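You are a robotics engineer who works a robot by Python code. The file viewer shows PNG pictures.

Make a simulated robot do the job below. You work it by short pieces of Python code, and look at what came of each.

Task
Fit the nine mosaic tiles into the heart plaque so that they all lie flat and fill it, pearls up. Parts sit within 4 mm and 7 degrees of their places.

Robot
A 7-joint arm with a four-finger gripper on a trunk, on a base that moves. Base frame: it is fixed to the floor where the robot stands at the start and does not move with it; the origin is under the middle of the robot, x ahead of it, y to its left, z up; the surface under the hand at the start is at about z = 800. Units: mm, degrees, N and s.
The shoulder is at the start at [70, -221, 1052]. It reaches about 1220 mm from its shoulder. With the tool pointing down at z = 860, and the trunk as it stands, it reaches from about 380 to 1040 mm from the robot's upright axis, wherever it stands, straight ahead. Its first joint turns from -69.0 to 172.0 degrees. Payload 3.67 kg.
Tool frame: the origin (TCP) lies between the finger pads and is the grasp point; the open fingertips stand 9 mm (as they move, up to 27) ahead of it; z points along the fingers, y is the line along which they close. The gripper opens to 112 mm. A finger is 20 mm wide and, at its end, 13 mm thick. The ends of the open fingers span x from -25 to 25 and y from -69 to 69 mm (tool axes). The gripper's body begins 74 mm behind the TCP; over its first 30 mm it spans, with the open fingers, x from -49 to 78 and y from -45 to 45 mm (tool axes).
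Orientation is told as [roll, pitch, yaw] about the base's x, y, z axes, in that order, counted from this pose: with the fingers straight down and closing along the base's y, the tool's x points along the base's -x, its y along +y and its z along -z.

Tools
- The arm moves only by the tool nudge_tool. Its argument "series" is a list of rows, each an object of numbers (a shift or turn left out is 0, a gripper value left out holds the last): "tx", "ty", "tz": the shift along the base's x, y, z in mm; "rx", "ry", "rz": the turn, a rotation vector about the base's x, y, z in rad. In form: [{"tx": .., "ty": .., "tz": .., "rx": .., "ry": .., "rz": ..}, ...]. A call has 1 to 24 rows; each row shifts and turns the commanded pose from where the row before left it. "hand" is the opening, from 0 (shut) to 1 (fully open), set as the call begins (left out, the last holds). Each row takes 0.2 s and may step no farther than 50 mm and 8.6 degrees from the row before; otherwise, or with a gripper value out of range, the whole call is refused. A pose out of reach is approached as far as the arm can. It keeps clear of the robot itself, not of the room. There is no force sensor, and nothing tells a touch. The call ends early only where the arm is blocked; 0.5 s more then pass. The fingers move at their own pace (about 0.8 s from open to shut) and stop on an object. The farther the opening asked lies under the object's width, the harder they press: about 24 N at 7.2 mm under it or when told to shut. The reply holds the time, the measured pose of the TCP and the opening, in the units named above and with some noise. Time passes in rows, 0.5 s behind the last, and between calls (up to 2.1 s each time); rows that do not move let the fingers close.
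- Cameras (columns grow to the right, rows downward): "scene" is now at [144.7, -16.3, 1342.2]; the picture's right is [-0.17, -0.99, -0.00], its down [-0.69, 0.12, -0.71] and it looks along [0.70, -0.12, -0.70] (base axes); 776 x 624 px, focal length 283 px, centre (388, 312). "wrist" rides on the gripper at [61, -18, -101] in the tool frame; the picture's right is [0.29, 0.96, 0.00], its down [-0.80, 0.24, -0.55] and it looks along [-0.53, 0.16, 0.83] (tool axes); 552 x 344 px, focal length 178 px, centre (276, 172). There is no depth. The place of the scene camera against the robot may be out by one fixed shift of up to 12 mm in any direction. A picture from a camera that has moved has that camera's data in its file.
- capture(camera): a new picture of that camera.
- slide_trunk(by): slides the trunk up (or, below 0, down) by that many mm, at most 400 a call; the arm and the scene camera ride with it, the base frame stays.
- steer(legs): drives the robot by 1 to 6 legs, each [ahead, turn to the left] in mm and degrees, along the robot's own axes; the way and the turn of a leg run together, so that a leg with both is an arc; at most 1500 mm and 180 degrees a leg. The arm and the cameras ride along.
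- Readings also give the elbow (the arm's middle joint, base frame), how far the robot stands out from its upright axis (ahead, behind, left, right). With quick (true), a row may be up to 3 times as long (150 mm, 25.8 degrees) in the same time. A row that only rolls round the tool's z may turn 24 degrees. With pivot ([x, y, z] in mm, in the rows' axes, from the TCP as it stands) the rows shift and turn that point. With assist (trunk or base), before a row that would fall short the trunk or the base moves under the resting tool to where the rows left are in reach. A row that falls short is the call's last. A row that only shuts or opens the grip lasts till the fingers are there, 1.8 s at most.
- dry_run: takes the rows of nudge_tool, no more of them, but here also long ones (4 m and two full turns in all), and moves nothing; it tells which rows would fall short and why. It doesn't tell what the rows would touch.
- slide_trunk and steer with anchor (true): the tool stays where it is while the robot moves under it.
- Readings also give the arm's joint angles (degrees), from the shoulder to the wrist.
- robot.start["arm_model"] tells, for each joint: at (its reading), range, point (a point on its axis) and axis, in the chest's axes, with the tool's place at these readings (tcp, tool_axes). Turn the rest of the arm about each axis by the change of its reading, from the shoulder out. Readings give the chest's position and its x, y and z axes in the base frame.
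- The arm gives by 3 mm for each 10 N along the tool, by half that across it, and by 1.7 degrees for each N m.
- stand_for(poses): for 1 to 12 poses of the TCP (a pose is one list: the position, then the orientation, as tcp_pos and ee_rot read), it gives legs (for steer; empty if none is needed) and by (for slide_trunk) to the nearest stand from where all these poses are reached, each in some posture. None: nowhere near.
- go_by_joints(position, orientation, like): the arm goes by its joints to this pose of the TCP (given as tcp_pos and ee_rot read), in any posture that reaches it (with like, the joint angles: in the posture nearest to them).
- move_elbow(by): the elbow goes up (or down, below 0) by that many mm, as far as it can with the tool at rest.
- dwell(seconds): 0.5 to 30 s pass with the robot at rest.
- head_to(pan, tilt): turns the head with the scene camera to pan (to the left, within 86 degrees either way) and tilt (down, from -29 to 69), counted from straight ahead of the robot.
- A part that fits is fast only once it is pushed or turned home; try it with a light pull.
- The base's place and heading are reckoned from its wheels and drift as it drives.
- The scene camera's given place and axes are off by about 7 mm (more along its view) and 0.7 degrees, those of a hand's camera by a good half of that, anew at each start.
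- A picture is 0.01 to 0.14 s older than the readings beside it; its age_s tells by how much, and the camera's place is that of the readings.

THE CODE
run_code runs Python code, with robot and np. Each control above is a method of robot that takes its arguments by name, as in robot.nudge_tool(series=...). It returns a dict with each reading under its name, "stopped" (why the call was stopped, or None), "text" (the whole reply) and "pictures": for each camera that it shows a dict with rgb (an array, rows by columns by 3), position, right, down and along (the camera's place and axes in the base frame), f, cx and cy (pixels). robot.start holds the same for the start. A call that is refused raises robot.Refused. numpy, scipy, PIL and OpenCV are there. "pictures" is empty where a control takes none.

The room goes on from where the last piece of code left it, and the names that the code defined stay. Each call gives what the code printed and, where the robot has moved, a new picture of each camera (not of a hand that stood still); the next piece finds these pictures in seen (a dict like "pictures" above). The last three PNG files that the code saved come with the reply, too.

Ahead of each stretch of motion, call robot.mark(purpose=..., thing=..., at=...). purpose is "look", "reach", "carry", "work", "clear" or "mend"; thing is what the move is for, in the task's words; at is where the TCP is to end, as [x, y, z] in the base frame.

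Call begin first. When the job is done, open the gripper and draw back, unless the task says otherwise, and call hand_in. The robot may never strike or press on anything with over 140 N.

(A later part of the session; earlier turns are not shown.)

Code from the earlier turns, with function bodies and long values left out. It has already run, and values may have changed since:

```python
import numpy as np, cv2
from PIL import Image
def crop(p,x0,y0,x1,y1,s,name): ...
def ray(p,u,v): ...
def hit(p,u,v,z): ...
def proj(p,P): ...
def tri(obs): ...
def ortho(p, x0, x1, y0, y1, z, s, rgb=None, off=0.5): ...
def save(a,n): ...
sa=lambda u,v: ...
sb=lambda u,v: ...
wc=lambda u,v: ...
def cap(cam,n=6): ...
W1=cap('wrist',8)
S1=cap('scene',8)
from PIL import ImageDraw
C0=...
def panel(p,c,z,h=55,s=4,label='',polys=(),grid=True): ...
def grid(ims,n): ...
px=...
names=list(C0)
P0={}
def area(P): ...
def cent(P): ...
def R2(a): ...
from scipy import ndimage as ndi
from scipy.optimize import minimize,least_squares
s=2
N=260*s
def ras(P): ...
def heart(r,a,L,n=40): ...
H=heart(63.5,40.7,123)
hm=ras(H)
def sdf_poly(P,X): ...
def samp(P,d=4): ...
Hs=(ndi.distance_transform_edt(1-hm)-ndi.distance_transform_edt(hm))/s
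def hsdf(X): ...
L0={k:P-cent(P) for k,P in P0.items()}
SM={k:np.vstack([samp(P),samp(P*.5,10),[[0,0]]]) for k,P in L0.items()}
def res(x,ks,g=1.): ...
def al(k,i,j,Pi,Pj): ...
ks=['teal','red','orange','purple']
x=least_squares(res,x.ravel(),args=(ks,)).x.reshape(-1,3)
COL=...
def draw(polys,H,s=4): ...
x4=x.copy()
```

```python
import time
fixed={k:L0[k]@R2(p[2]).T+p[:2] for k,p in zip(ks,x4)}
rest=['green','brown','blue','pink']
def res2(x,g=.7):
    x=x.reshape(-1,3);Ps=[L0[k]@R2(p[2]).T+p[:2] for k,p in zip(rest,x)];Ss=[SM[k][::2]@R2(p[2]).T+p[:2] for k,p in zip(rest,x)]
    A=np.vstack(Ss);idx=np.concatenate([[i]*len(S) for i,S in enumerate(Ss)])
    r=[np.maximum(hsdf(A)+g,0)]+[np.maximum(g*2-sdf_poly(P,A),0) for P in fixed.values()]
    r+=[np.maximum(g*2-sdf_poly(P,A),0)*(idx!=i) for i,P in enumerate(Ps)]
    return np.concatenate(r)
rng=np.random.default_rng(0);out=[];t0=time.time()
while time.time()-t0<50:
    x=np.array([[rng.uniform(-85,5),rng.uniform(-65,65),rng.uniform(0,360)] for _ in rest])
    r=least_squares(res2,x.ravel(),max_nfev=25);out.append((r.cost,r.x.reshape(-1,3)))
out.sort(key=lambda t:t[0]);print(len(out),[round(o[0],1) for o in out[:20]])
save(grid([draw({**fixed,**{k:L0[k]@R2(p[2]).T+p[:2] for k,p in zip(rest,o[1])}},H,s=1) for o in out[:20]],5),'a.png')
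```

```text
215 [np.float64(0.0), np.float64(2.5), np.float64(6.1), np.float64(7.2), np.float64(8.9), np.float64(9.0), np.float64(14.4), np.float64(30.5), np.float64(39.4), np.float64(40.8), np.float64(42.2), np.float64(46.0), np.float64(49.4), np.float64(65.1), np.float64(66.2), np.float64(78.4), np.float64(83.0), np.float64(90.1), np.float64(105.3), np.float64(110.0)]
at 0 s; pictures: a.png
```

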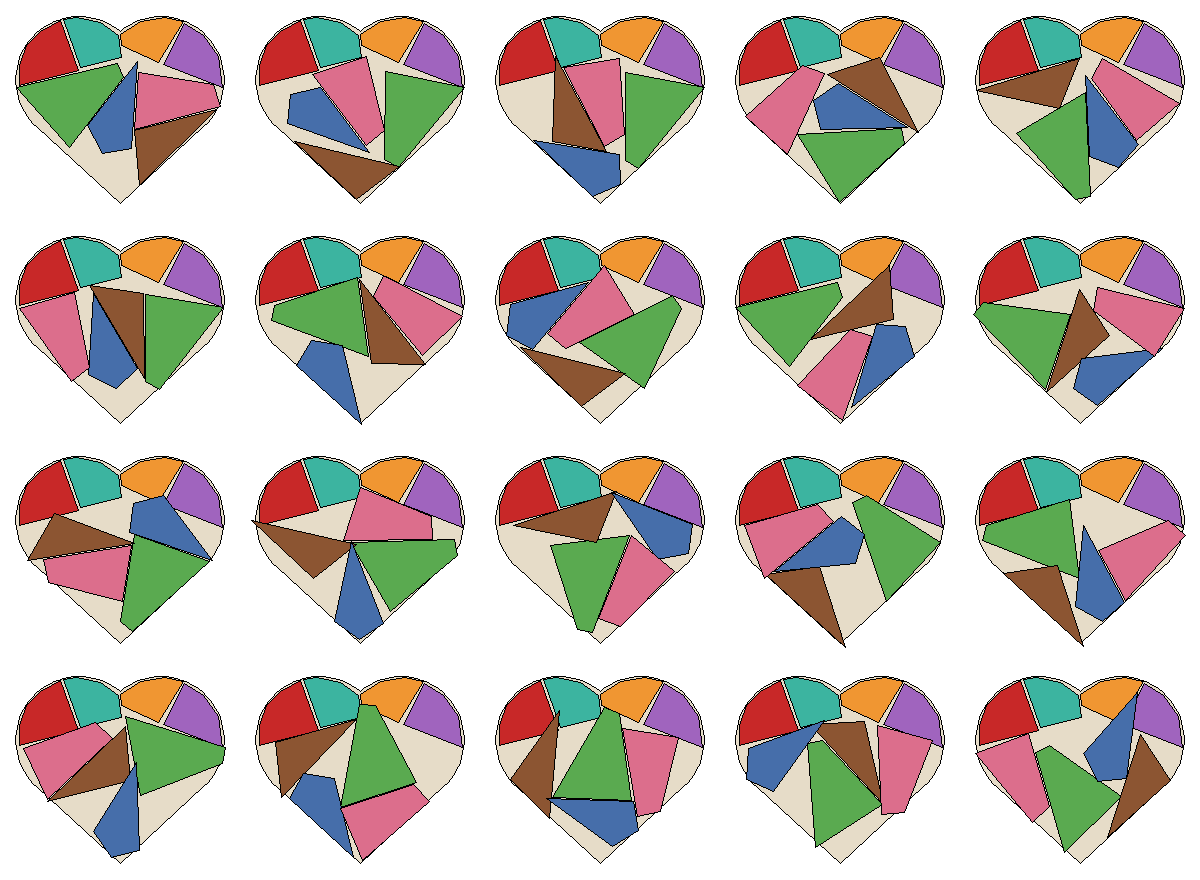

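```python
crop(S1['rgb'].astype(np.uint8),220,320,620,480,3,'a.png')
save(np.clip(cv2.resize(S1['rgb'][0:150,40:560],None,fx=2.6,fy=2.6,interpolation=cv2.INTER_CUBIC)*1.3,0,255),'b.png')
save(np.clip(cv2.resize(W1['rgb'][60:260,0:300],None,fx=4.5,fy=4.5,interpolation=cv2.INTER_CUBIC)*1.5,0,255),'c.png')
for n,(u,v) in dict(farL=(236,265),farR=(527,250),nearR=(593,331),nearL=(194,361)).items(): print(n,hit(S1,u,v,800))
print('stand',tri([sb(643,345),wc(443,75)]),tri([sb(553,352),wc(500,92)]),tri([sb(470,175),wc(474,349)]),tri([sb(548,168),wc(413,330)]))
```

```text
farL [982.81153933 346.18137501 800.        ]
farR [ 907.04085126 -636.94223368  800.        ]
nearR [ 529.76803999 -610.62389424  800.        ]
nearL [600.56839542 362.56879984 800.        ]
stand (array([ 625.87374897, -360.01036199,  898.95522509]), [array([-2.8,  0.2]), array([-4.4, -3.8])]) (array([ 626.63309018, -328.05777448,  899.67609702]), [array([-0.3,  0. ]), array([-0.4, -0.3])]) (array([ 746.2603473 , -330.42212137,  905.4922823 ]), [array([-2.8, -0.4]), array([-3.6, -2.9])]) (array([ 745.98502951, -366.5419156 ,  904.46887793]), [array([-3.1, -0.1]), array([-4.5, -3.1])])
at 0 s; pictures: a.png, b.png, c.png
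```

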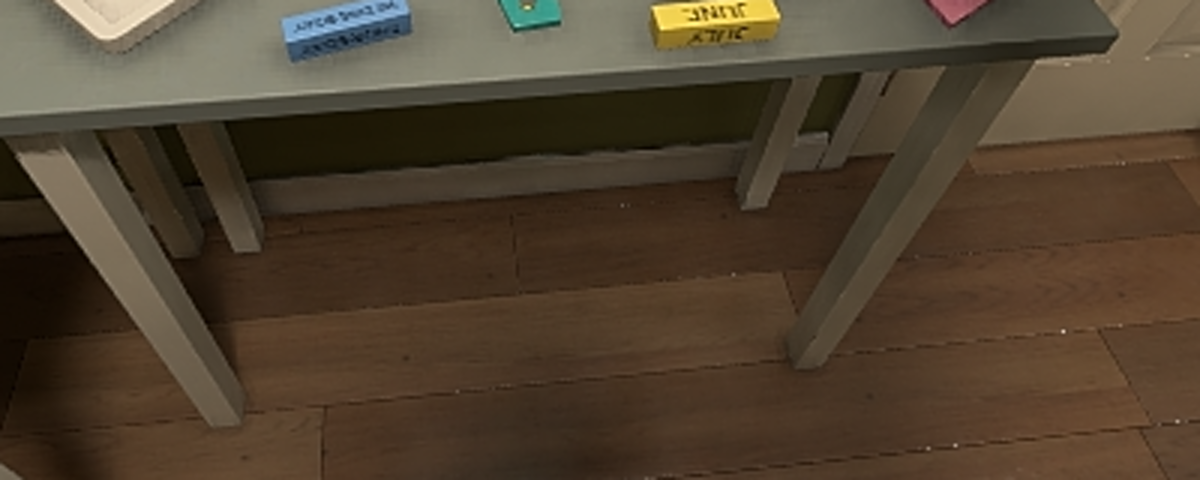

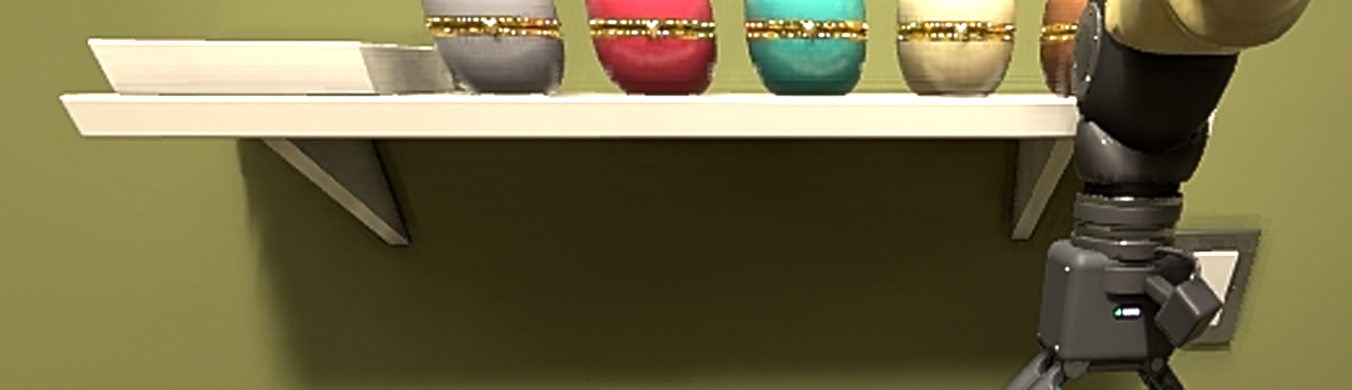

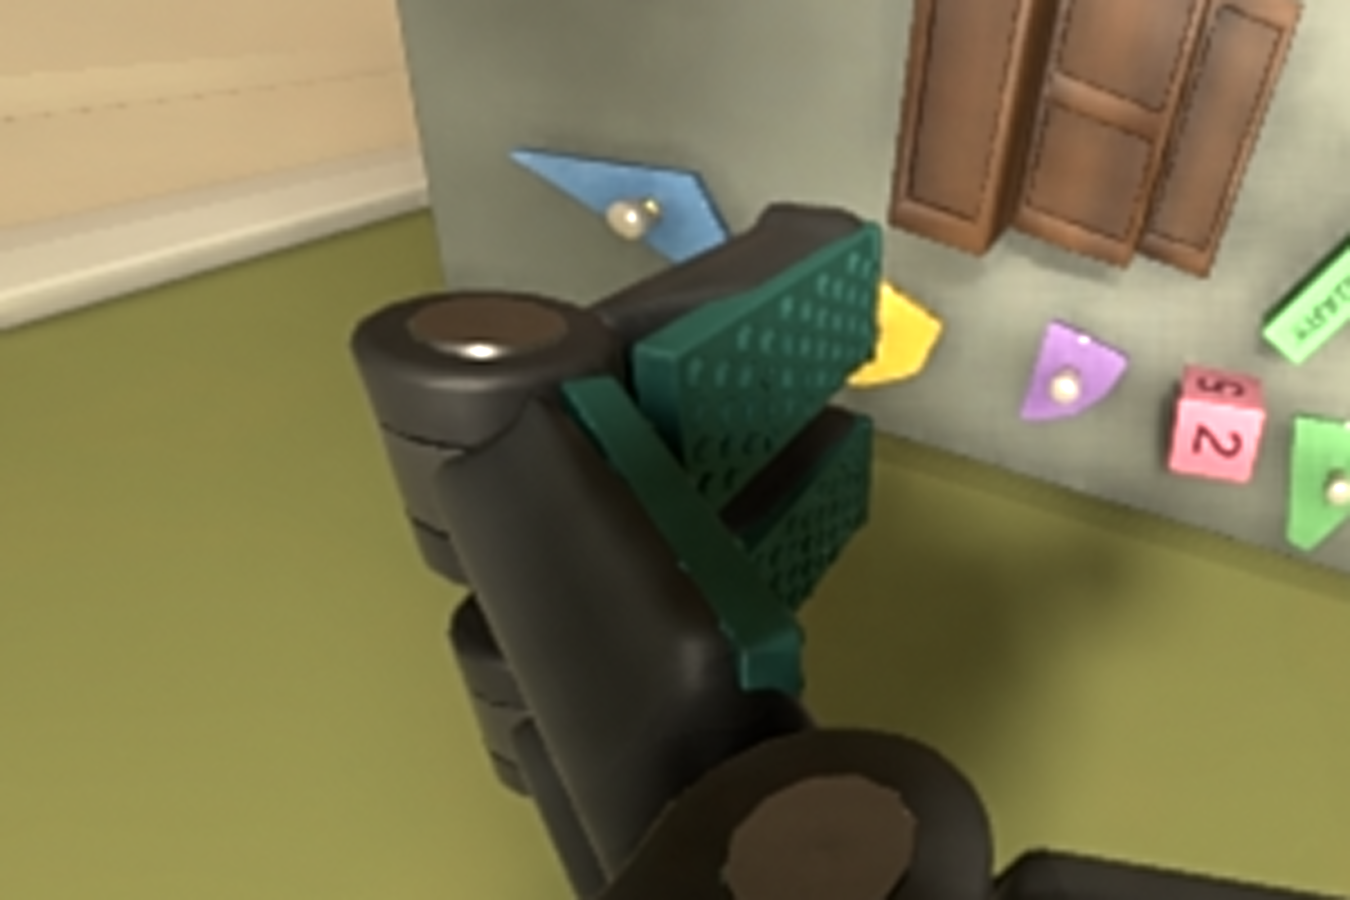

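```python
A=hit(S1,220+270/3,320+218/3,0);B=hit(S1,220+820/3,320+170/3,0);print('skirting foot',A,B)
nw=np.array([A[1]-B[1],B[0]-A[0],0]);nw/=np.linalg.norm(nw);print(nw,nw@A)
def onwall(u,v,off=12):
    d=ray(S1,u,v);t=(nw@A+off-nw@S1['position'])/(nw@d);return S1['position']+t*d
print('brackets',onwall(40+400/2.6,243/2.6),onwall(40+1022/2.6,238/2.6),'switch',onwall(524,89),onwall(513,133),onwall(495,133))
for off in(-100,-140,-180): print('shelf',off,onwall(73,52,off),onwall(450,52,off),onwall(140,54,off),onwall(450,54,off))
from scipy.spatial.transform import Rotation as Rot
cur=np.array([696.2,-233.2,1118.2])
for P,yaw in [((850,-400,835),-40),((850,-400,835),0),((815,-520,835),-40),((595,-505,835),0),((868,-10,835),0),((820,290,850),0),((820,290,850),60),((820,290,850),-60),((690,220,850),120),((690,220,850),-120)]:
    d=np.array(P)-cur
    r=robot.dry_run(series=[dict(tx=d[0],ty=d[1],tz=d[2],rz=np.radians(yaw))]);print(P,yaw,r['text'])
print(r.keys())
```

```text
skirting foot [958.17856656 260.43931993   0.        ] [ 889.41302216 -726.1054664     0.        ]
[ 0.99757953 -0.0695347   0.        ] 937.7497560804703
brackets [ 970.84561885  269.5914709  1247.19720355] [ 934.3131599  -254.52140019 1244.20709937] switch [ 919.27878027 -470.21210642 1246.3455174 ] [ 919.14026475 -472.19931913 1157.04848327] [ 922.47332276 -424.38160717 1158.0933793 ]
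shelf -100 [ 867.45340333  396.98170061 1317.93709935] [ 822.60839082 -246.38720849 1315.35849454] [ 860.17827747  292.60911755 1314.99946714] [ 822.57868451 -246.81338999 1312.63432021]
shelf -140 [ 825.69183794  373.10178433 1319.33903908] [ 783.43802446 -233.09249143 1316.90942917] [ 818.83707764  274.75997529 1316.57114681] [ 783.41003462 -233.49404764 1314.34266093]
shelf -180 [ 783.93027254  349.22186804 1320.74097881] [ 744.2676581  -219.79777437 1318.46036381] [ 777.49587781  256.91083304 1318.14282648] [ 744.24138473 -220.1747053  1316.05100165]
(850, -400, 835) -40 every row is in reach
(850, -400, 835) 0 every row is in reach
(815, -520, 835) -40 every row is in reach
(595, -505, 835) 0 every row is in reach
(868, -10, 835) 0 every row is in reach
(820, 290, 850) 0 every row is in reach
(820, 290, 850) 60 every row is in reach
(820, 290, 850) -60 every row is in reach
(690, 220, 850) 120 every row is in reach
(690, 220, 850) -120 every row is in reach
dict_keys(['stopped', 'text', 'every row is in reach', 'pictures'])
at 0 s; pictures: scene, wrist
```

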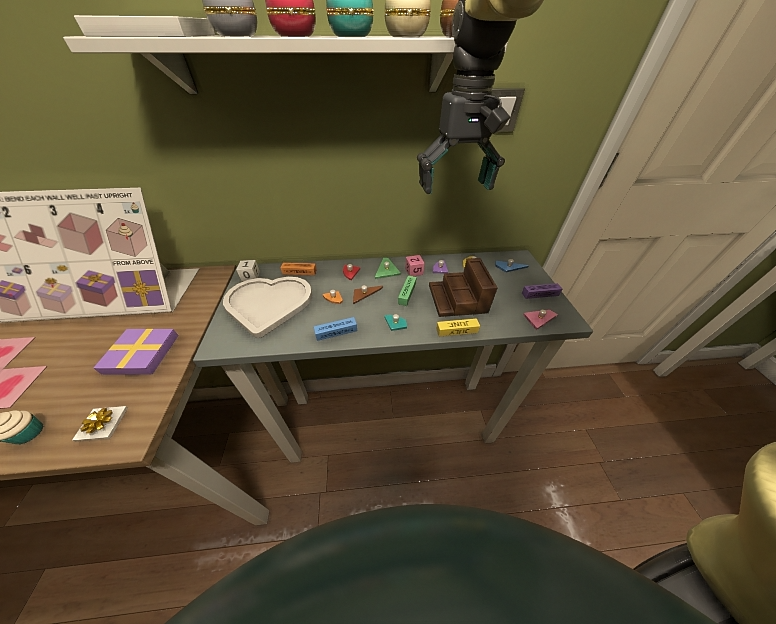

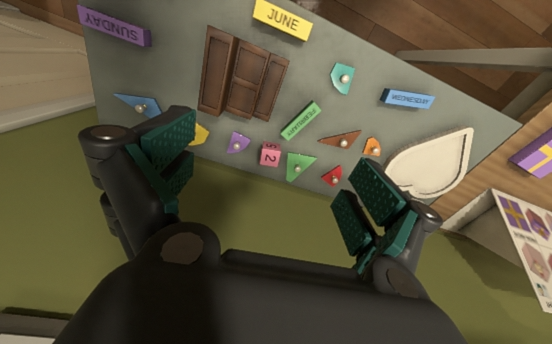

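```python
CMD=np.array([696.2,-233.2,1118.2,0.0]);LOG=[];VIEWS=[W1];W1['tcp']=np.array(robot.start['tcp_pos']);W1['rot']=np.array(robot.start['ee_rot']);W1['open']=112.
def path(wps,vmax=42,amax=16,rr=40,wmax=8.2,nmin=2):
    pts=[CMD.copy()]+[np.array(w,float) for w in wps]
    # rounded corners
    D=[pts[0]]
    for i in range(1,len(pts)-1):
        a,b,c=pts[i-1],pts[i],pts[i+1];la=np.linalg.norm((b-a)[:3]);lc=np.linalg.norm((c-b)[:3])
        p=b+(a-b)*min(.5,rr/max(la,1e-6));q=b+(c-b)*min(.5,rr/max(lc,1e-6))
        for t in np.linspace(0,1,12):D.append((1-t)**2*p+2*t*(1-t)*b+t*t*q)
    D.append(pts[-1]);D=np.array(D)
    ds=np.maximum(np.linalg.norm(np.diff(D[:,:3],axis=0),axis=1),np.abs(np.diff(D[:,3]))*vmax/wmax)
    S=np.r_[0,np.cumsum(ds)];L=S[-1]
    for n in range(nmin,200):
        k=np.arange(n);v=np.minimum(vmax,amax*np.minimum(k+.7,n-k-.3))
        if v.sum()>=L:break
    s=np.r_[0,np.cumsum(v)]/v.sum()*L
    Q=np.stack([np.interp(s,S,D[:,j]) for j in range(4)],1)
    return [dict(tx=float(d[0]),ty=float(d[1]),tz=float(d[2]),rz=float(np.radians(d[3]))) for d in np.diff(Q,axis=0)]
def send(rows,hand=None):
    global CMD,LAST
    kw={} if hand is None else dict(hand=float(hand))
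    r=robot.nudge_tool(series=rows,**kw);LAST=r
    CMD=CMD+np.array([sum(x.get(k,0) for x in rows) for k in('tx','ty','tz')]+[np.degrees(sum(x.get('rz',0) for x in rows))])
    LOG.append((CMD.copy(),r['tcp_pos'],r['ee_rot'],r['opening']))
    print('t',r['time'],'rows',len(rows),'cmd',np.round(CMD,1),'tcp',r['tcp_pos'],r['ee_rot'],'open',r['opening'],'stop',r['stopped'],'elbow',r['elbow'],'J',r['joint angles'],'chest',r['chest position'])
    return r
def go(wps,hand=None,**kw):
    rows=path(wps,**kw);assert len(rows)<=24,len(rows)
    return send(rows,hand)
def view(n=6):
    p=cap('wrist',n);p['tcp']=np.array(LAST['tcp_pos']);p['rot']=np.array(LAST['ee_rot']);p['open']=LAST['opening'];p['cmd']=CMD.copy();VIEWS.append(p);return p
def big(p,name='a.png',s=2.5): save(cv2.resize(p['rgb'],None,fx=s,fy=s,interpolation=cv2.INTER_CUBIC),name)
robot.mark(purpose='reach',thing='yellow mosaic tile',at=[850,-400,843])
r=go([(703,-385,1005,-25)],hand=0.33)
print(r['text'])
V=view();big(V)
for p in V['all']:print(p['position'],p['along'],p['age_s'])
```

```text
t 1.9 rows 7 cmd [ 703. -385. 1005.  -25.] tcp [701.7, -386.0, 1007.6] [-0.2, 0.2, -24.9] open 36.8 stop None elbow [317.7, -293.9, 1505.1] J [155.2, 7.2, -12.3, 103.6, -1.8, -50.9, 11.9] chest [-0.3, 0.3, 1051.0]
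time: 1.9
tcp_pos: [701.7, -386.0, 1007.6]
ee_rot: [-0.2, 0.2, -24.9]
opening: 36.8
joint angles: [155.2, 7.2, -12.3, 103.6, -1.8, -50.9, 11.9]
elbow: [317.7, -293.9, 1505.1]
joints allow a turn about the tool's z of: [100.0, -230.0]
trunk travel left (down, up): [-500.0, 340.0]
robot x, y, heading: [-0.9, -2.5, -0.1]
stands out: [765.0, 280.0, 300.0, 440.0]
chest position: [-0.3, 0.3, 1051.0]
chest axes: [[1.0, 0.0, 0.0], [0.0, 1.0, 0.0003], [0.0, -0.0003, 1.0]]
head pan, tilt: [-9.6, 44.7]
[ 637.5 -378.  1107.5] [ 0.5448 -0.0791 -0.8349] 0.027
[ 637.5 -378.  1107.5] [ 0.5448 -0.0791 -0.8349] 0.027
[ 637.5 -378.  1107.5] [ 0.5448 -0.0791 -0.8349] 0.027
[ 637.5 -378.  1107.5] [ 0.5448 -0.0791 -0.8349] 0.027
[ 637.5 -378.  1107.5] [ 0.5448 -0.0791 -0.8349] 0.027
[ 637.5 -378.  1107.5] [ 0.5448 -0.0791 -0.8349] 0.027
at 2 s; pictures: scene, wrist, a.png
```

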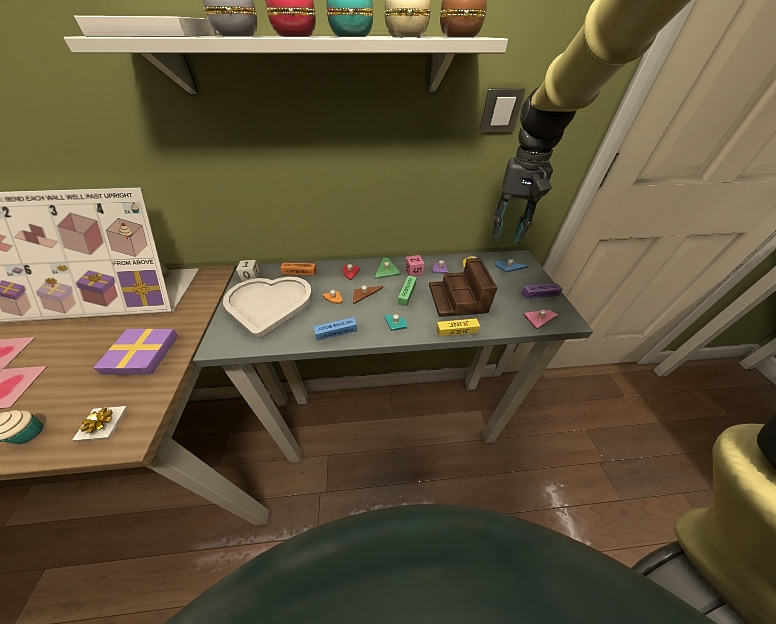

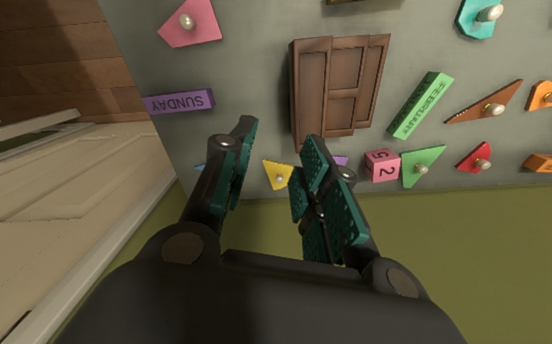

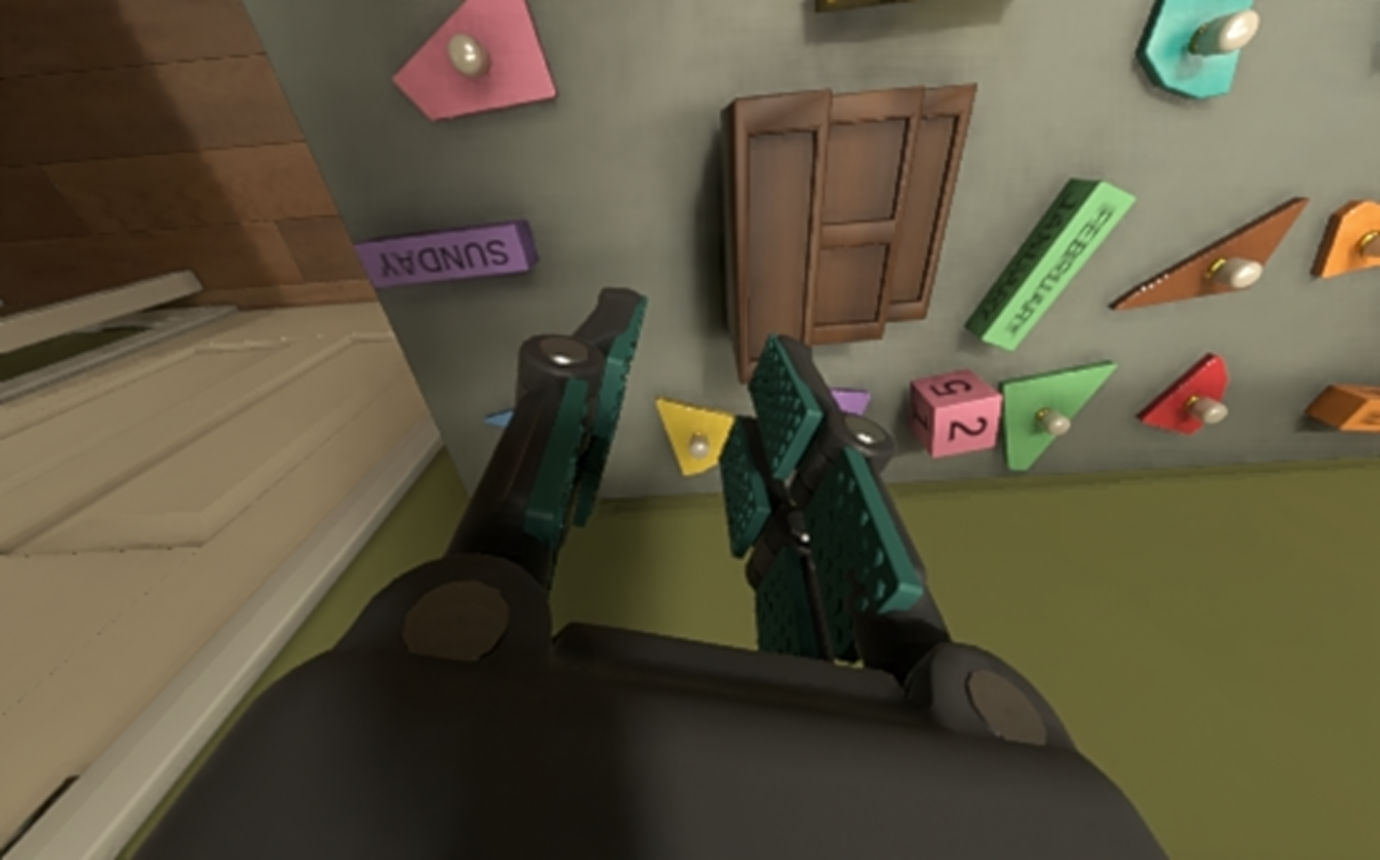

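```python
print({k:v for k,v in seen['wrist'].items() if k!='rgb'})
r=robot.capture(camera='wrist');print(r['text'],r.keys())
V2=cap('wrist',6)
for p in V2['all']:print(p['position'],p['along'],p['right'],p['age_s'])
g=lambda p:cv2.cvtColor(p['rgb'].astype(np.float32),cv2.COLOR_RGB2GRAY)[:130].copy()
for p in V['all']:print(cv2.phaseCorrelate(g(p),g(V2)))
save(ortho(V2,520,950,-620,100,805,2),'a.png')
save(grid([panel(V2,c,805,label=k) for k,c in C0.items()],3),'b.png')
```

```text
{'position': array([ 637.5, -378. , 1107.5]), 'right': array([ 0.1413,  0.99  , -0.0014]), 'down': array([ 0.8266, -0.1173,  0.5505]), 'along': array([ 0.5448, -0.0791, -0.8349]), 'f': 177.6, 'cx': 276.0, 'cy': 172.0, 'age_s': 0.027}
taken dict_keys(['stopped', 'text', 'taken', 'pictures'])
[ 637.5 -378.  1107.5] [ 0.5448 -0.0791 -0.8349] [ 0.1413  0.99   -0.0014] 0.027
[ 637.5 -378.  1107.5] [ 0.5448 -0.0791 -0.8349] [ 0.1413  0.99   -0.0014] 0.027
[ 637.5 -378.  1107.5] [ 0.5448 -0.0791 -0.8349] [ 0.1413  0.99   -0.0014] 0.027
[ 637.5 -378.  1107.5] [ 0.5448 -0.0791 -0.8349] [ 0.1413  0.99   -0.0014] 0.027
[ 637.5 -378.  1107.5] [ 0.5448 -0.0791 -0.8349] [ 0.1413  0.99   -0.0014] 0.027
[ 637.5 -378.  1107.5] [ 0.5448 -0.0791 -0.8349] [ 0.1413  0.99   -0.0014] 0.027
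((-0.004644268801484941, 0.5042549772437894), 0.9946262999326604)
((-0.004699769290425593, 0.5032739134854438), 0.9975700287171352)
((0.0008030841705704006, 0.5035152862806314), 0.996777420671879)
((0.007425128430440964, 0.48998741398355605), 0.993250496985981)
((-0.0023016144381244885, 0.5045849678200938), 0.992351246665044)
((0.0171191198944598, 0.5185687668333543), 0.9938412525035717)
at 2 s; pictures: a.png, b.png
```

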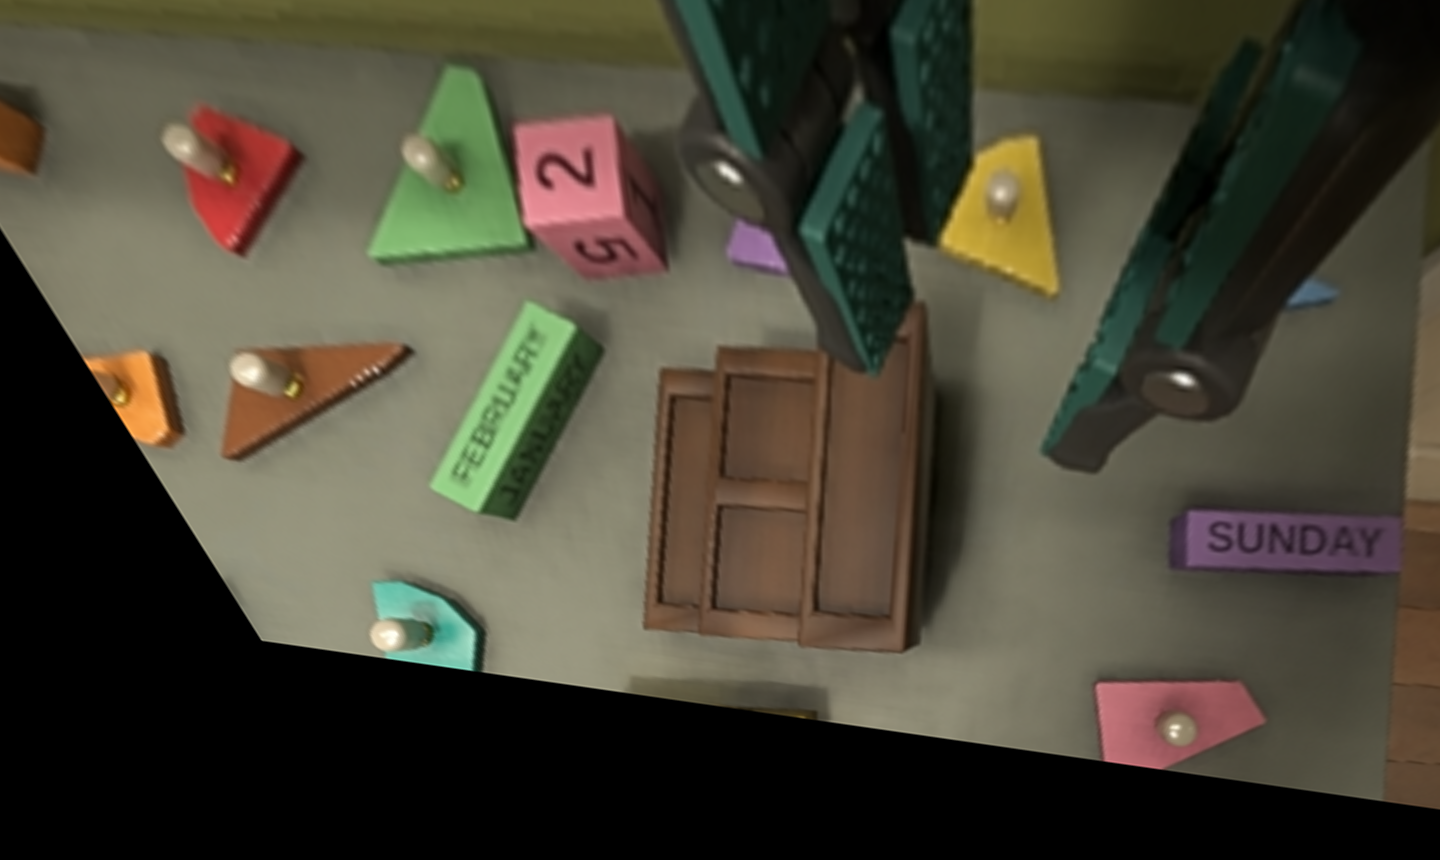

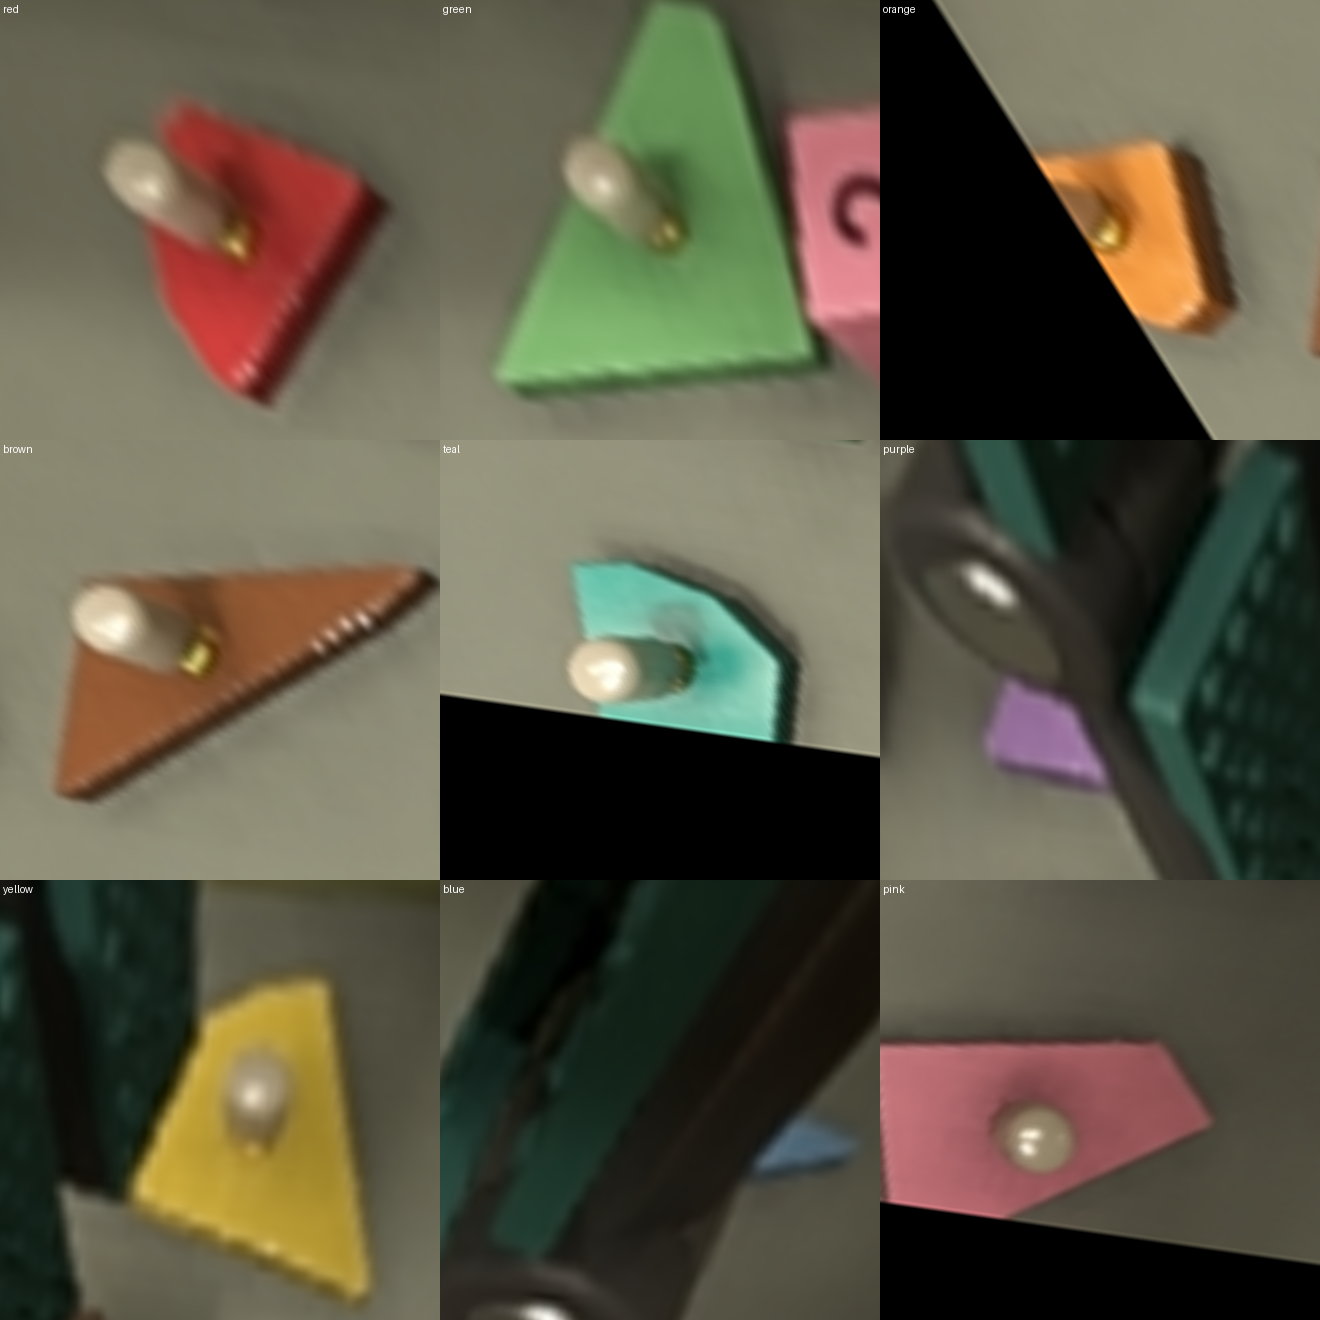

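```python
v=np.array([(330,978),(370,1300),(130,1195),(165,1058),(218,1008),(275,980)],float)-[0,880];c=C0['yellow']
P0['yellow']=np.stack([c[0]+55-v[:,1]/4,c[1]+55-v[:,0]/4],1)[::-1]
L0['yellow']=P0['yellow']-cent(P0['yellow']);P=L0['yellow'];SM['yellow']=np.vstack([samp(P),samp(P*.5,10),[[0,0]]]);print(np.round(P).tolist(),area(P))
x5=[al('green',0,3,(32,-3),(-8,-102)),al('brown',2,1,(-48,-12),(-25,-97)),al('yellow',5,4,(-7,102),(12,23)),al('pink',1,2,(20,-1),(15,21))]
ks9=ks+['green','brown','yellow','pink','blue'];best=None
for a in range(0,360,30):
    r=least_squares(res,np.vstack([x4,x5,[[-75,25,a]]]).ravel(),args=(ks9,.8),max_nfev=25)
    print(a,round(r.cost,1),end='; ')
    if best is None or r.cost<best.cost:best=r
x9=best.x.reshape(-1,3)
for k,p in zip(ks9,x9):print(k,np.round(p[:2],1),round((p[2]+180)%360-180,1))
save(draw({k:L0[k]@R2(p[2]).T+p[:2] for k,p in zip(ks9,x9)},H),'a.png')
```

```text
[[38.0, -3.0], [31.0, 11.0], [19.0, 24.0], [-15.0, 33.0], [-42.0, -27.0], [39.0, -17.0]] 3072.53125
0 182.5; 30 364.1; 60 346.2; 90 153.1; 120 5.3; 150 0.0; 180 0.0; 210 0.1; 240 197.1; 270 136.7; 300 135.9; 330 178.4; teal [38.7 27.2] 10.4
red [23.8 72.5] -45.7
orange [ 42.8 -33.8] -128.3
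purple [ 22.6 -76.1] -107.9
green [-12.2 -45.4] -90.4
brown [-60.6 -44.3] 12.9
yellow [-23.8  59.9] 98.9
pink [-30.1  10.3] 74.3
blue [-83.   16.4] 160.8
at 2 s; pictures: a.png
```

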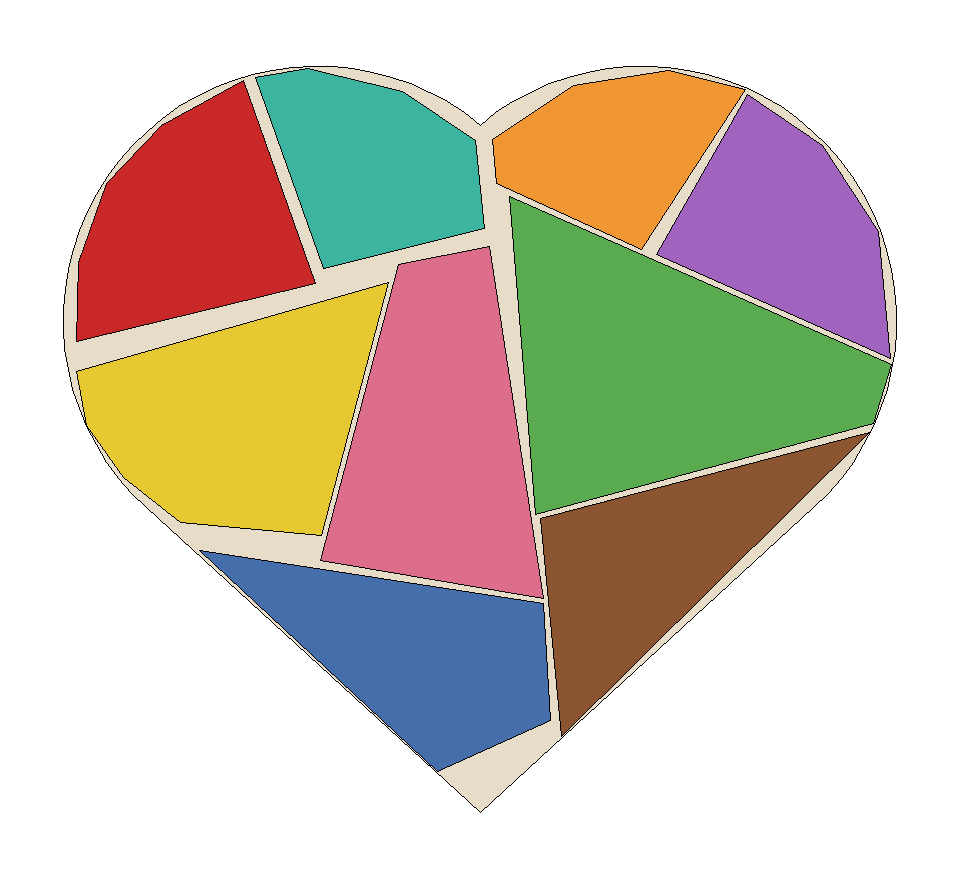

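```python
print(tri([(V2,296,152.5),wc(413,330)]),tri([(V2,294,40),wc(443,75)]))
r=go([(800,-397,975,-25),(836,-400,915,-25)])
V3=view();big(V3)
save(grid([panel(V3,C0[k],805,label=k) for k in('green','purple','yellow','blue')],2),'b.png')
```

```text
(array([ 757.33723852, -366.71653842,  880.40829218]), [array([-0.1,  0.4]), array([ 0.2, -0.3])]) (array([ 627.85013878, -358.52433201,  884.22180093]), [array([0. , 0.3]), array([-0. , -0.2])])
t 3.8 rows 7 cmd [ 836. -400.  915.  -25.] tcp [835.4, -401.2, 913.5] [-0.2, 0.2, -24.9] open 36.8 stop None elbow [446.3, -313.8, 1402.6] J [137.0, 9.1, -9.4, 84.1, -0.4, -52.3, 12.1] chest [-0.1, 0.1, 1051.0]
at 4 s; pictures: scene, wrist, a.png, b.png
```

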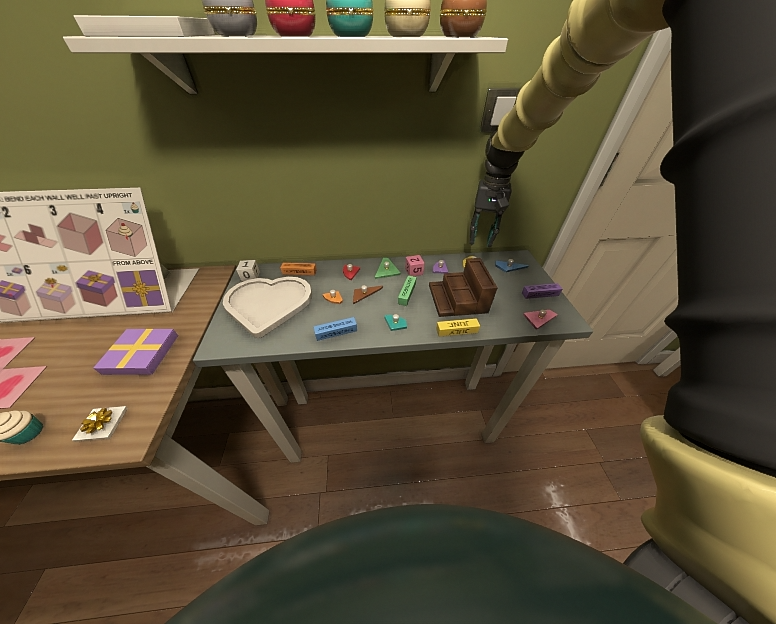

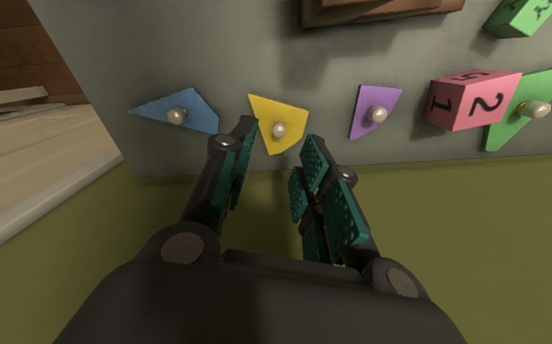

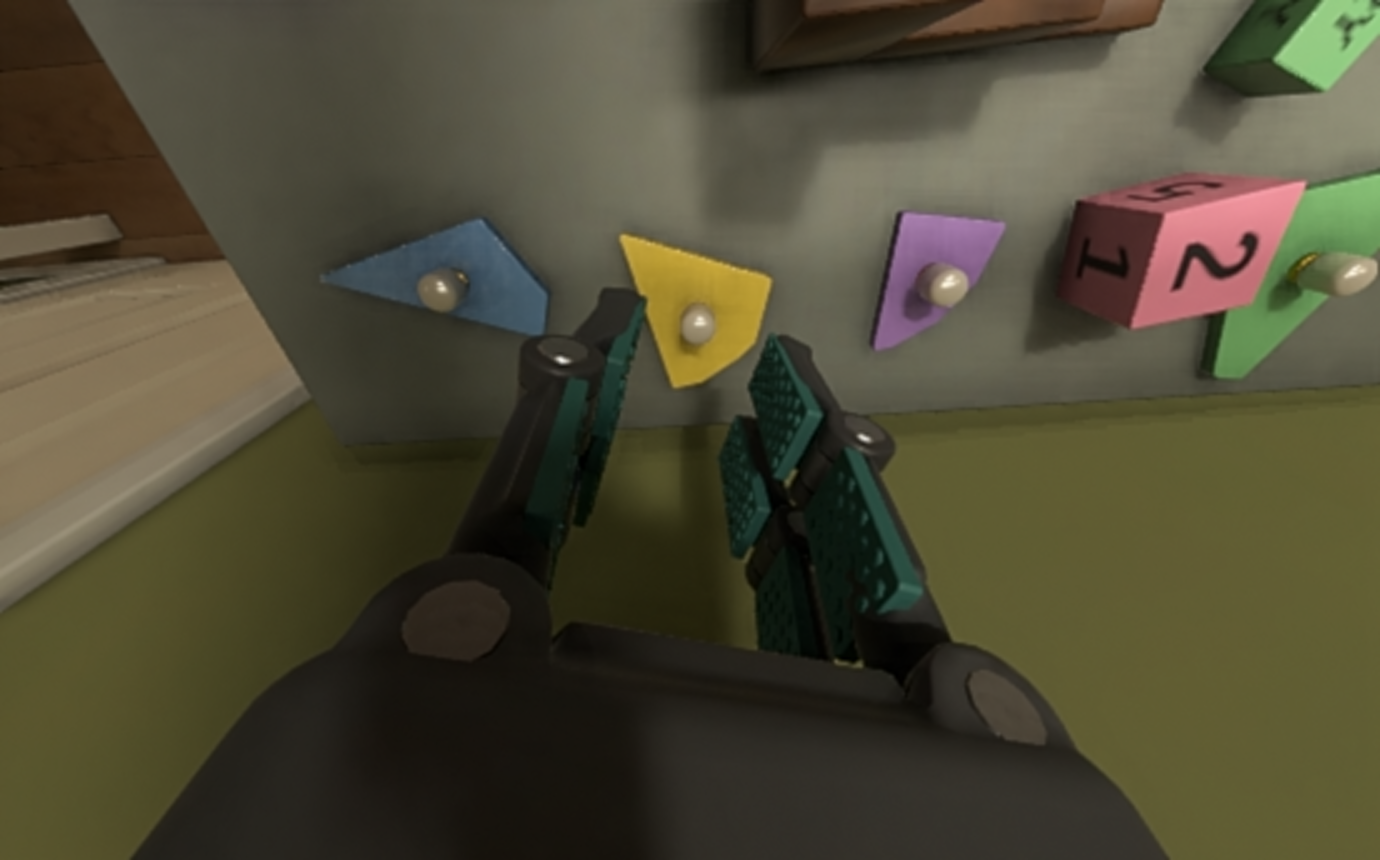

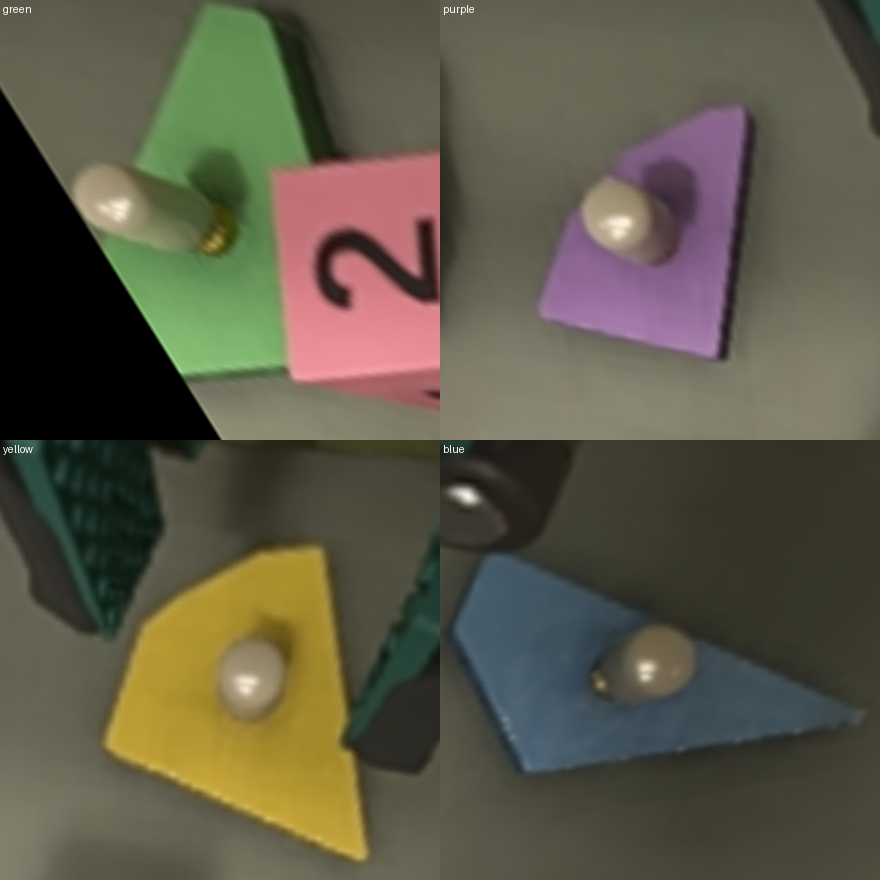

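```python
from scipy.special import ndtr
VIEWS[1]['rgb']=(V['rgb']+V2['rgb'])/2; V2=VIEWS[1]
def frompanel(k,v,o):
    v=np.array(v,float)-o;c=C0[k];return np.stack([c[0]+55-v[:,1]/4,c[1]+55-v[:,0]/4],1)[::-1]
P1=dict(P0)
P1['blue']=frompanel('blue',[(487,547),(865,716),(525,770),(455,630)],[440,440])
P1['purple']=frompanel('purple',[(745,105),(720,357),(540,315),(565,228),(622,150),(712,108)],[440,0])
P1['yellow']=frompanel('yellow',[(323,547),(367,860),(105,745),(143,627),(175,600),(262,550)],[0,440])
P1['pink']=frompanel('pink',[(868,1045),(1162,1043),(1214,1122),(889,1270)],[880,880])
P1['red']=frompanel('red',[(165,92),(358,178),(233,394),(218,385),(158,300),(138,200)],[0,0])
def camfix(p,D,d=None):
    # D: rotvec(deg)+shift in camera axes; d: the same for this view in base axes
    M=np.stack([p['right'],p['down'],p['along']],1);u,_,vt=np.linalg.svd(M);M=u@vt
    pos=p['position']+M@D[3:6];M=M@Rot.from_rotvec(np.radians(D[:3])).as_matrix()
    if d is not None: M=Rot.from_rotvec(np.radians(d[:3])).as_matrix()@M;pos=pos+d[3:]
    return dict(position=pos,right=M[:,0],down=M[:,1],along=M[:,2],f=p['f']*(1+(D[6] if len(D)>6 else 0)),cx=p['cx'],cy=p['cy'],rgb=p['rgb'])
def tilecol(p,P,zt):
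    c=cent(P);X=np.vstack([samp(c+(P-c)*f,3) for f in(.6,.8)]);uv=proj(p,np.c_[X,np.full(len(X),zt)])
    ok=(uv[:,0]>1)&(uv[:,0]<550)&(uv[:,1]>1)&(uv[:,1]<342)
    return p['rgb'][uv[ok,1].astype(int),uv[ok,0].astype(int)]
chrom=lambda c:np.asarray(c,float)/(np.sum(c,-1,keepdims=True)+1e-6)
REF={k:np.median(chrom(tilecol(V3 if k in('blue','purple','yellow') else V2 if k=='pink' else W1,P1[k],805)),0) for k in P1}
print({k:np.round(v,2) for k,v in REF.items()})
def edge_obs(p,k,P,zt,th,pearl=None,rng=2.5,seg=7,sig=.65,mask=None,wout=3.,bgcheck=True):
    rgb=p['rgb'];out=[]
    pm=np.zeros(rgb.shape[:2],np.uint8) if mask is None else mask.copy()
    if pearl is not None:
        for z in np.linspace(3,27,9):
            Q=np.array([[pearl[0]+9.5*np.cos(a),pearl[1]+9.5*np.sin(a),zt+z+dz] for a in np.linspace(0,6.28,16) for dz in(0,5)])
            cv2.fillConvexPoly(pm,cv2.convexHull(np.round(proj(p,Q)-.5).astype(np.int32)),1)
    for i in range(len(P)):
        a,b=P[i],P[(i+1)%len(P)];e=b-a;n3=np.array([e[1],-e[0],0])/np.linalg.norm(e)
        if min((np.r_[a,zt]-p['position'])@p['along'],(np.r_[b,zt]-p['position'])@p['along'])<30:continue
        A,B=proj(p,[[*a,zt],[*b,zt]]);L=np.linalg.norm(B-A)
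        if L<6:continue
        t=(B-A)/L;n=np.array([t[1],-t[0]])
        if n@(proj(p,np.r_[a,zt]+n3)-A)<0:n=-n
        A2,B2=proj(p,[[*a,zt-th],[*b,zt-th]]);wa,wb=(A2-A)@n,(B2-B)@n
        m0=2+max(0,(A2-A)@t)*(wa>0);m1=L-2+min(0,(B2-B)@t)*(wb>0)
        if m1-m0<2:continue
        ns=max(1,int(round((m1-m0)/seg)));bs=np.linspace(m0,m1,ns+1)
        for s0,s1 in zip(bs[:-1],bs[1:]):
            sm=(s0+s1)/2;w=max(0,wa+(wb-wa)*sm/L);M=A+t*sm;R=int(seg+8+w)
            if not(4<M[0]<548 and 4<M[1]<340):continue
            us=np.arange(max(0,int(M[0])-R),min(552,int(M[0])+R+1));vs=np.arange(max(0,int(M[1])-R),min(344,int(M[1])+R+1))
            U,Vv=np.meshgrid(us,vs);q=np.stack([U+.5,Vv+.5],-1)-A;dd=q@n;ss=q@t
            sel=(ss>=s0)&(ss<=s1)&(dd>-3-rng*.5)&(dd<w+wout+rng*.5)
            if sel.sum()<14 or pm[Vv[sel],U[sel]].mean()>.05:continue
            d=dd[sel];I=rgb[Vv[sel],U[sel]].astype(float);best=None
            for d0 in np.arange(-rng,rng+.01,.05):
                f1=ndtr((d-d0)/sig);f2=ndtr((d-d0-w)/sig)
                for kk in((.3,.45,.6,.75) if w>.3 else (.5,)):
                    G=np.stack([1-f1+kk*(f1-f2),f2],1);c=np.linalg.solve(G.T@G+1e-6*np.eye(2),G.T@I);er=np.mean((G@c-I)**2)
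                    if best is None or er<best[0]:best=(er,d0,c,kk)
            er,d0,c,kk=best;con=np.linalg.norm(c[0]-c[1])
            if abs(d0)>rng-.06 or con<20 or np.sqrt(er)>.11*con+1 or np.linalg.norm(chrom(c[0])-REF[k])>.1:continue
            if bgcheck and (np.linalg.norm(chrom(c[1])-[.36,.35,.29])>.06 or c[1].mean()<45):continue
            out.append((i,*(M+n*d0),w))
    return out
def edge_res(p,P,zt,ob):
    ob=np.asarray(ob);i=ob[:,0].astype(int);UV=proj(p,np.c_[P,np.full(len(P),zt)]);A=UV[i];B=UV[(i+1)%len(P)];t=B-A;t/=np.linalg.norm(t,axis=1)[:,None]
    q=ob[:,1:3]-A;return q[:,0]*t[:,1]-q[:,1]*t[:,0]
D=np.zeros(7);dv=np.zeros((3,6));ZT=805.;TH=6.
def ba1(rng):
    global D,dv,ZT,P1,OB
    OB={(j,k):edge_obs(camfix(VIEWS[j],D,dv[j]),k,P1[k],ZT,TH,cent(P1[k]),rng) for j in range(len(dv)) for k in P1}
    OB={a:b for a,b in OB.items() if len(b)>=3};kk=list(P1);nv=len(dv);v0=np.concatenate([P1[k].ravel() for k in kk])
    def un(x):
        o=8+6*nv;Ps={}
        for k in kk:n=P1[k].size;Ps[k]=x[o:o+n].reshape(-1,2);o+=n
        return x[:7],x[7],x[8:8+6*nv].reshape(-1,6),Ps
    def f(x):
        D,z,dv,Ps=un(x);cs=[camfix(VIEWS[j],D,dv[j]) for j in range(nv)]
        return np.concatenate([edge_res(cs[j],Ps[k],z,ob)/.2 for (j,k),ob in OB.items()]+[D/[.4,.4,.4,3,3,3,.002],(dv/[.06,.06,.06,.3,.3,.3]).ravel(),(x[8+6*nv:]-v0)/4])
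    r=least_squares(f,np.r_[D,ZT,dv.ravel(),v0],loss='soft_l1',x_scale='jac');D,ZT,dv,P1=un(r.x)
    n=sum(map(len,OB.values()));print(n,'rms px',np.std(r.fun[:n])*.2,'med',np.median(abs(r.fun[:n]))*.2,'D',np.round(D,3),'ZT',ZT);print(np.round(dv,2))
ba1(2.5);ba1(1.5)
print({a:len(b) for a,b in OB.items()})
ims=[]
for (j,k) in OB:
    if (j,k) in[(0,'red'),(0,'orange'),(0,'teal'),(1,'red'),(1,'green'),(1,'brown'),(2,'yellow'),(2,'blue'),(2,'purple')]:
        ims.append(panel(camfix(VIEWS[j],D,dv[j]),cent(P1[k]),ZT,label=f'{j}{k}',polys=[(P1[k],(255,255,255))]))
save(grid(ims,3),'a.png')
```

```text
{'red': array([0.61, 0.2 , 0.19]), 'green': array([0.3 , 0.43, 0.26]), 'orange': array([0.5 , 0.33, 0.18]), 'brown': array([0.49, 0.31, 0.2 ]), 'teal': array([0.27, 0.39, 0.34]), 'purple': array([0.36, 0.27, 0.37]), 'blue': array([0.27, 0.34, 0.39]), 'pink': array([0.46, 0.26, 0.28]), 'yellow': array([0.47, 0.4 , 0.13])}
183 rms px 0.060324710754635025 med 0.03128981897767824 D [ 0.101  0.003  0.159  0.139  0.593  0.304 -0.001] ZT 806.1391219135464
[[-0.04  0.   -0.13 -0.01 -0.15  0.  ]
 [ 0.15  0.    0.02 -0.08  0.14  0.17]
 [-0.03 -0.02  0.04  0.17 -0.01 -0.18]]
185 rms px 0.06622770509436238 med 0.02879615654200207 D [ 0.053 -0.005  0.201  0.211  0.069 -0.033 -0.001] ZT 806.3361147889183
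[[-0.03  0.01 -0.12 -0.   -0.17 -0.03]
 [ 0.13  0.    0.03 -0.09  0.2   0.16]
 [-0.04 -0.02  0.02  0.18 -0.03 -0.12]]
{(0, 'red'): 5, (0, 'green'): 9, (0, 'orange'): 3, (0, 'brown'): 8, (0, 'teal'): 6, (0, 'purple'): 3, (0, 'blue'): 8, (0, 'yellow'): 3, (1, 'red'): 9, (1, 'green'): 13, (1, 'orange'): 5, (1, 'brown'): 15, (1, 'teal'): 4, (1, 'pink'): 16, (1, 'yellow'): 7, (2, 'green'): 13, (2, 'purple'): 19, (2, 'blue'): 17, (2, 'yellow'): 22}
Traceback (most recent call last):
  File "code13", line 84, in <module>
    save(grid(ims,3),'a.png')
         ~~~~^^^^^^^
  File "code4", line 14, in grid
    return np.vstack([np.hstack(ims[i:i+n]) for i in range(0,len(ims),n)])
           ~~~~~~~~~^^^^^^^^^^^^^^^^^^^^^^^^^^^^^^^^^^^^^^^^^^^^^^^^^^^^^^
ValueError: all the input array dimensions except for the concatenation axis must match exactly, but along dimension 1, the array at index 0 has size 1320 and the array at index 1 has size 1319
at 4 s; pictures: none, as the robot has not moved
```

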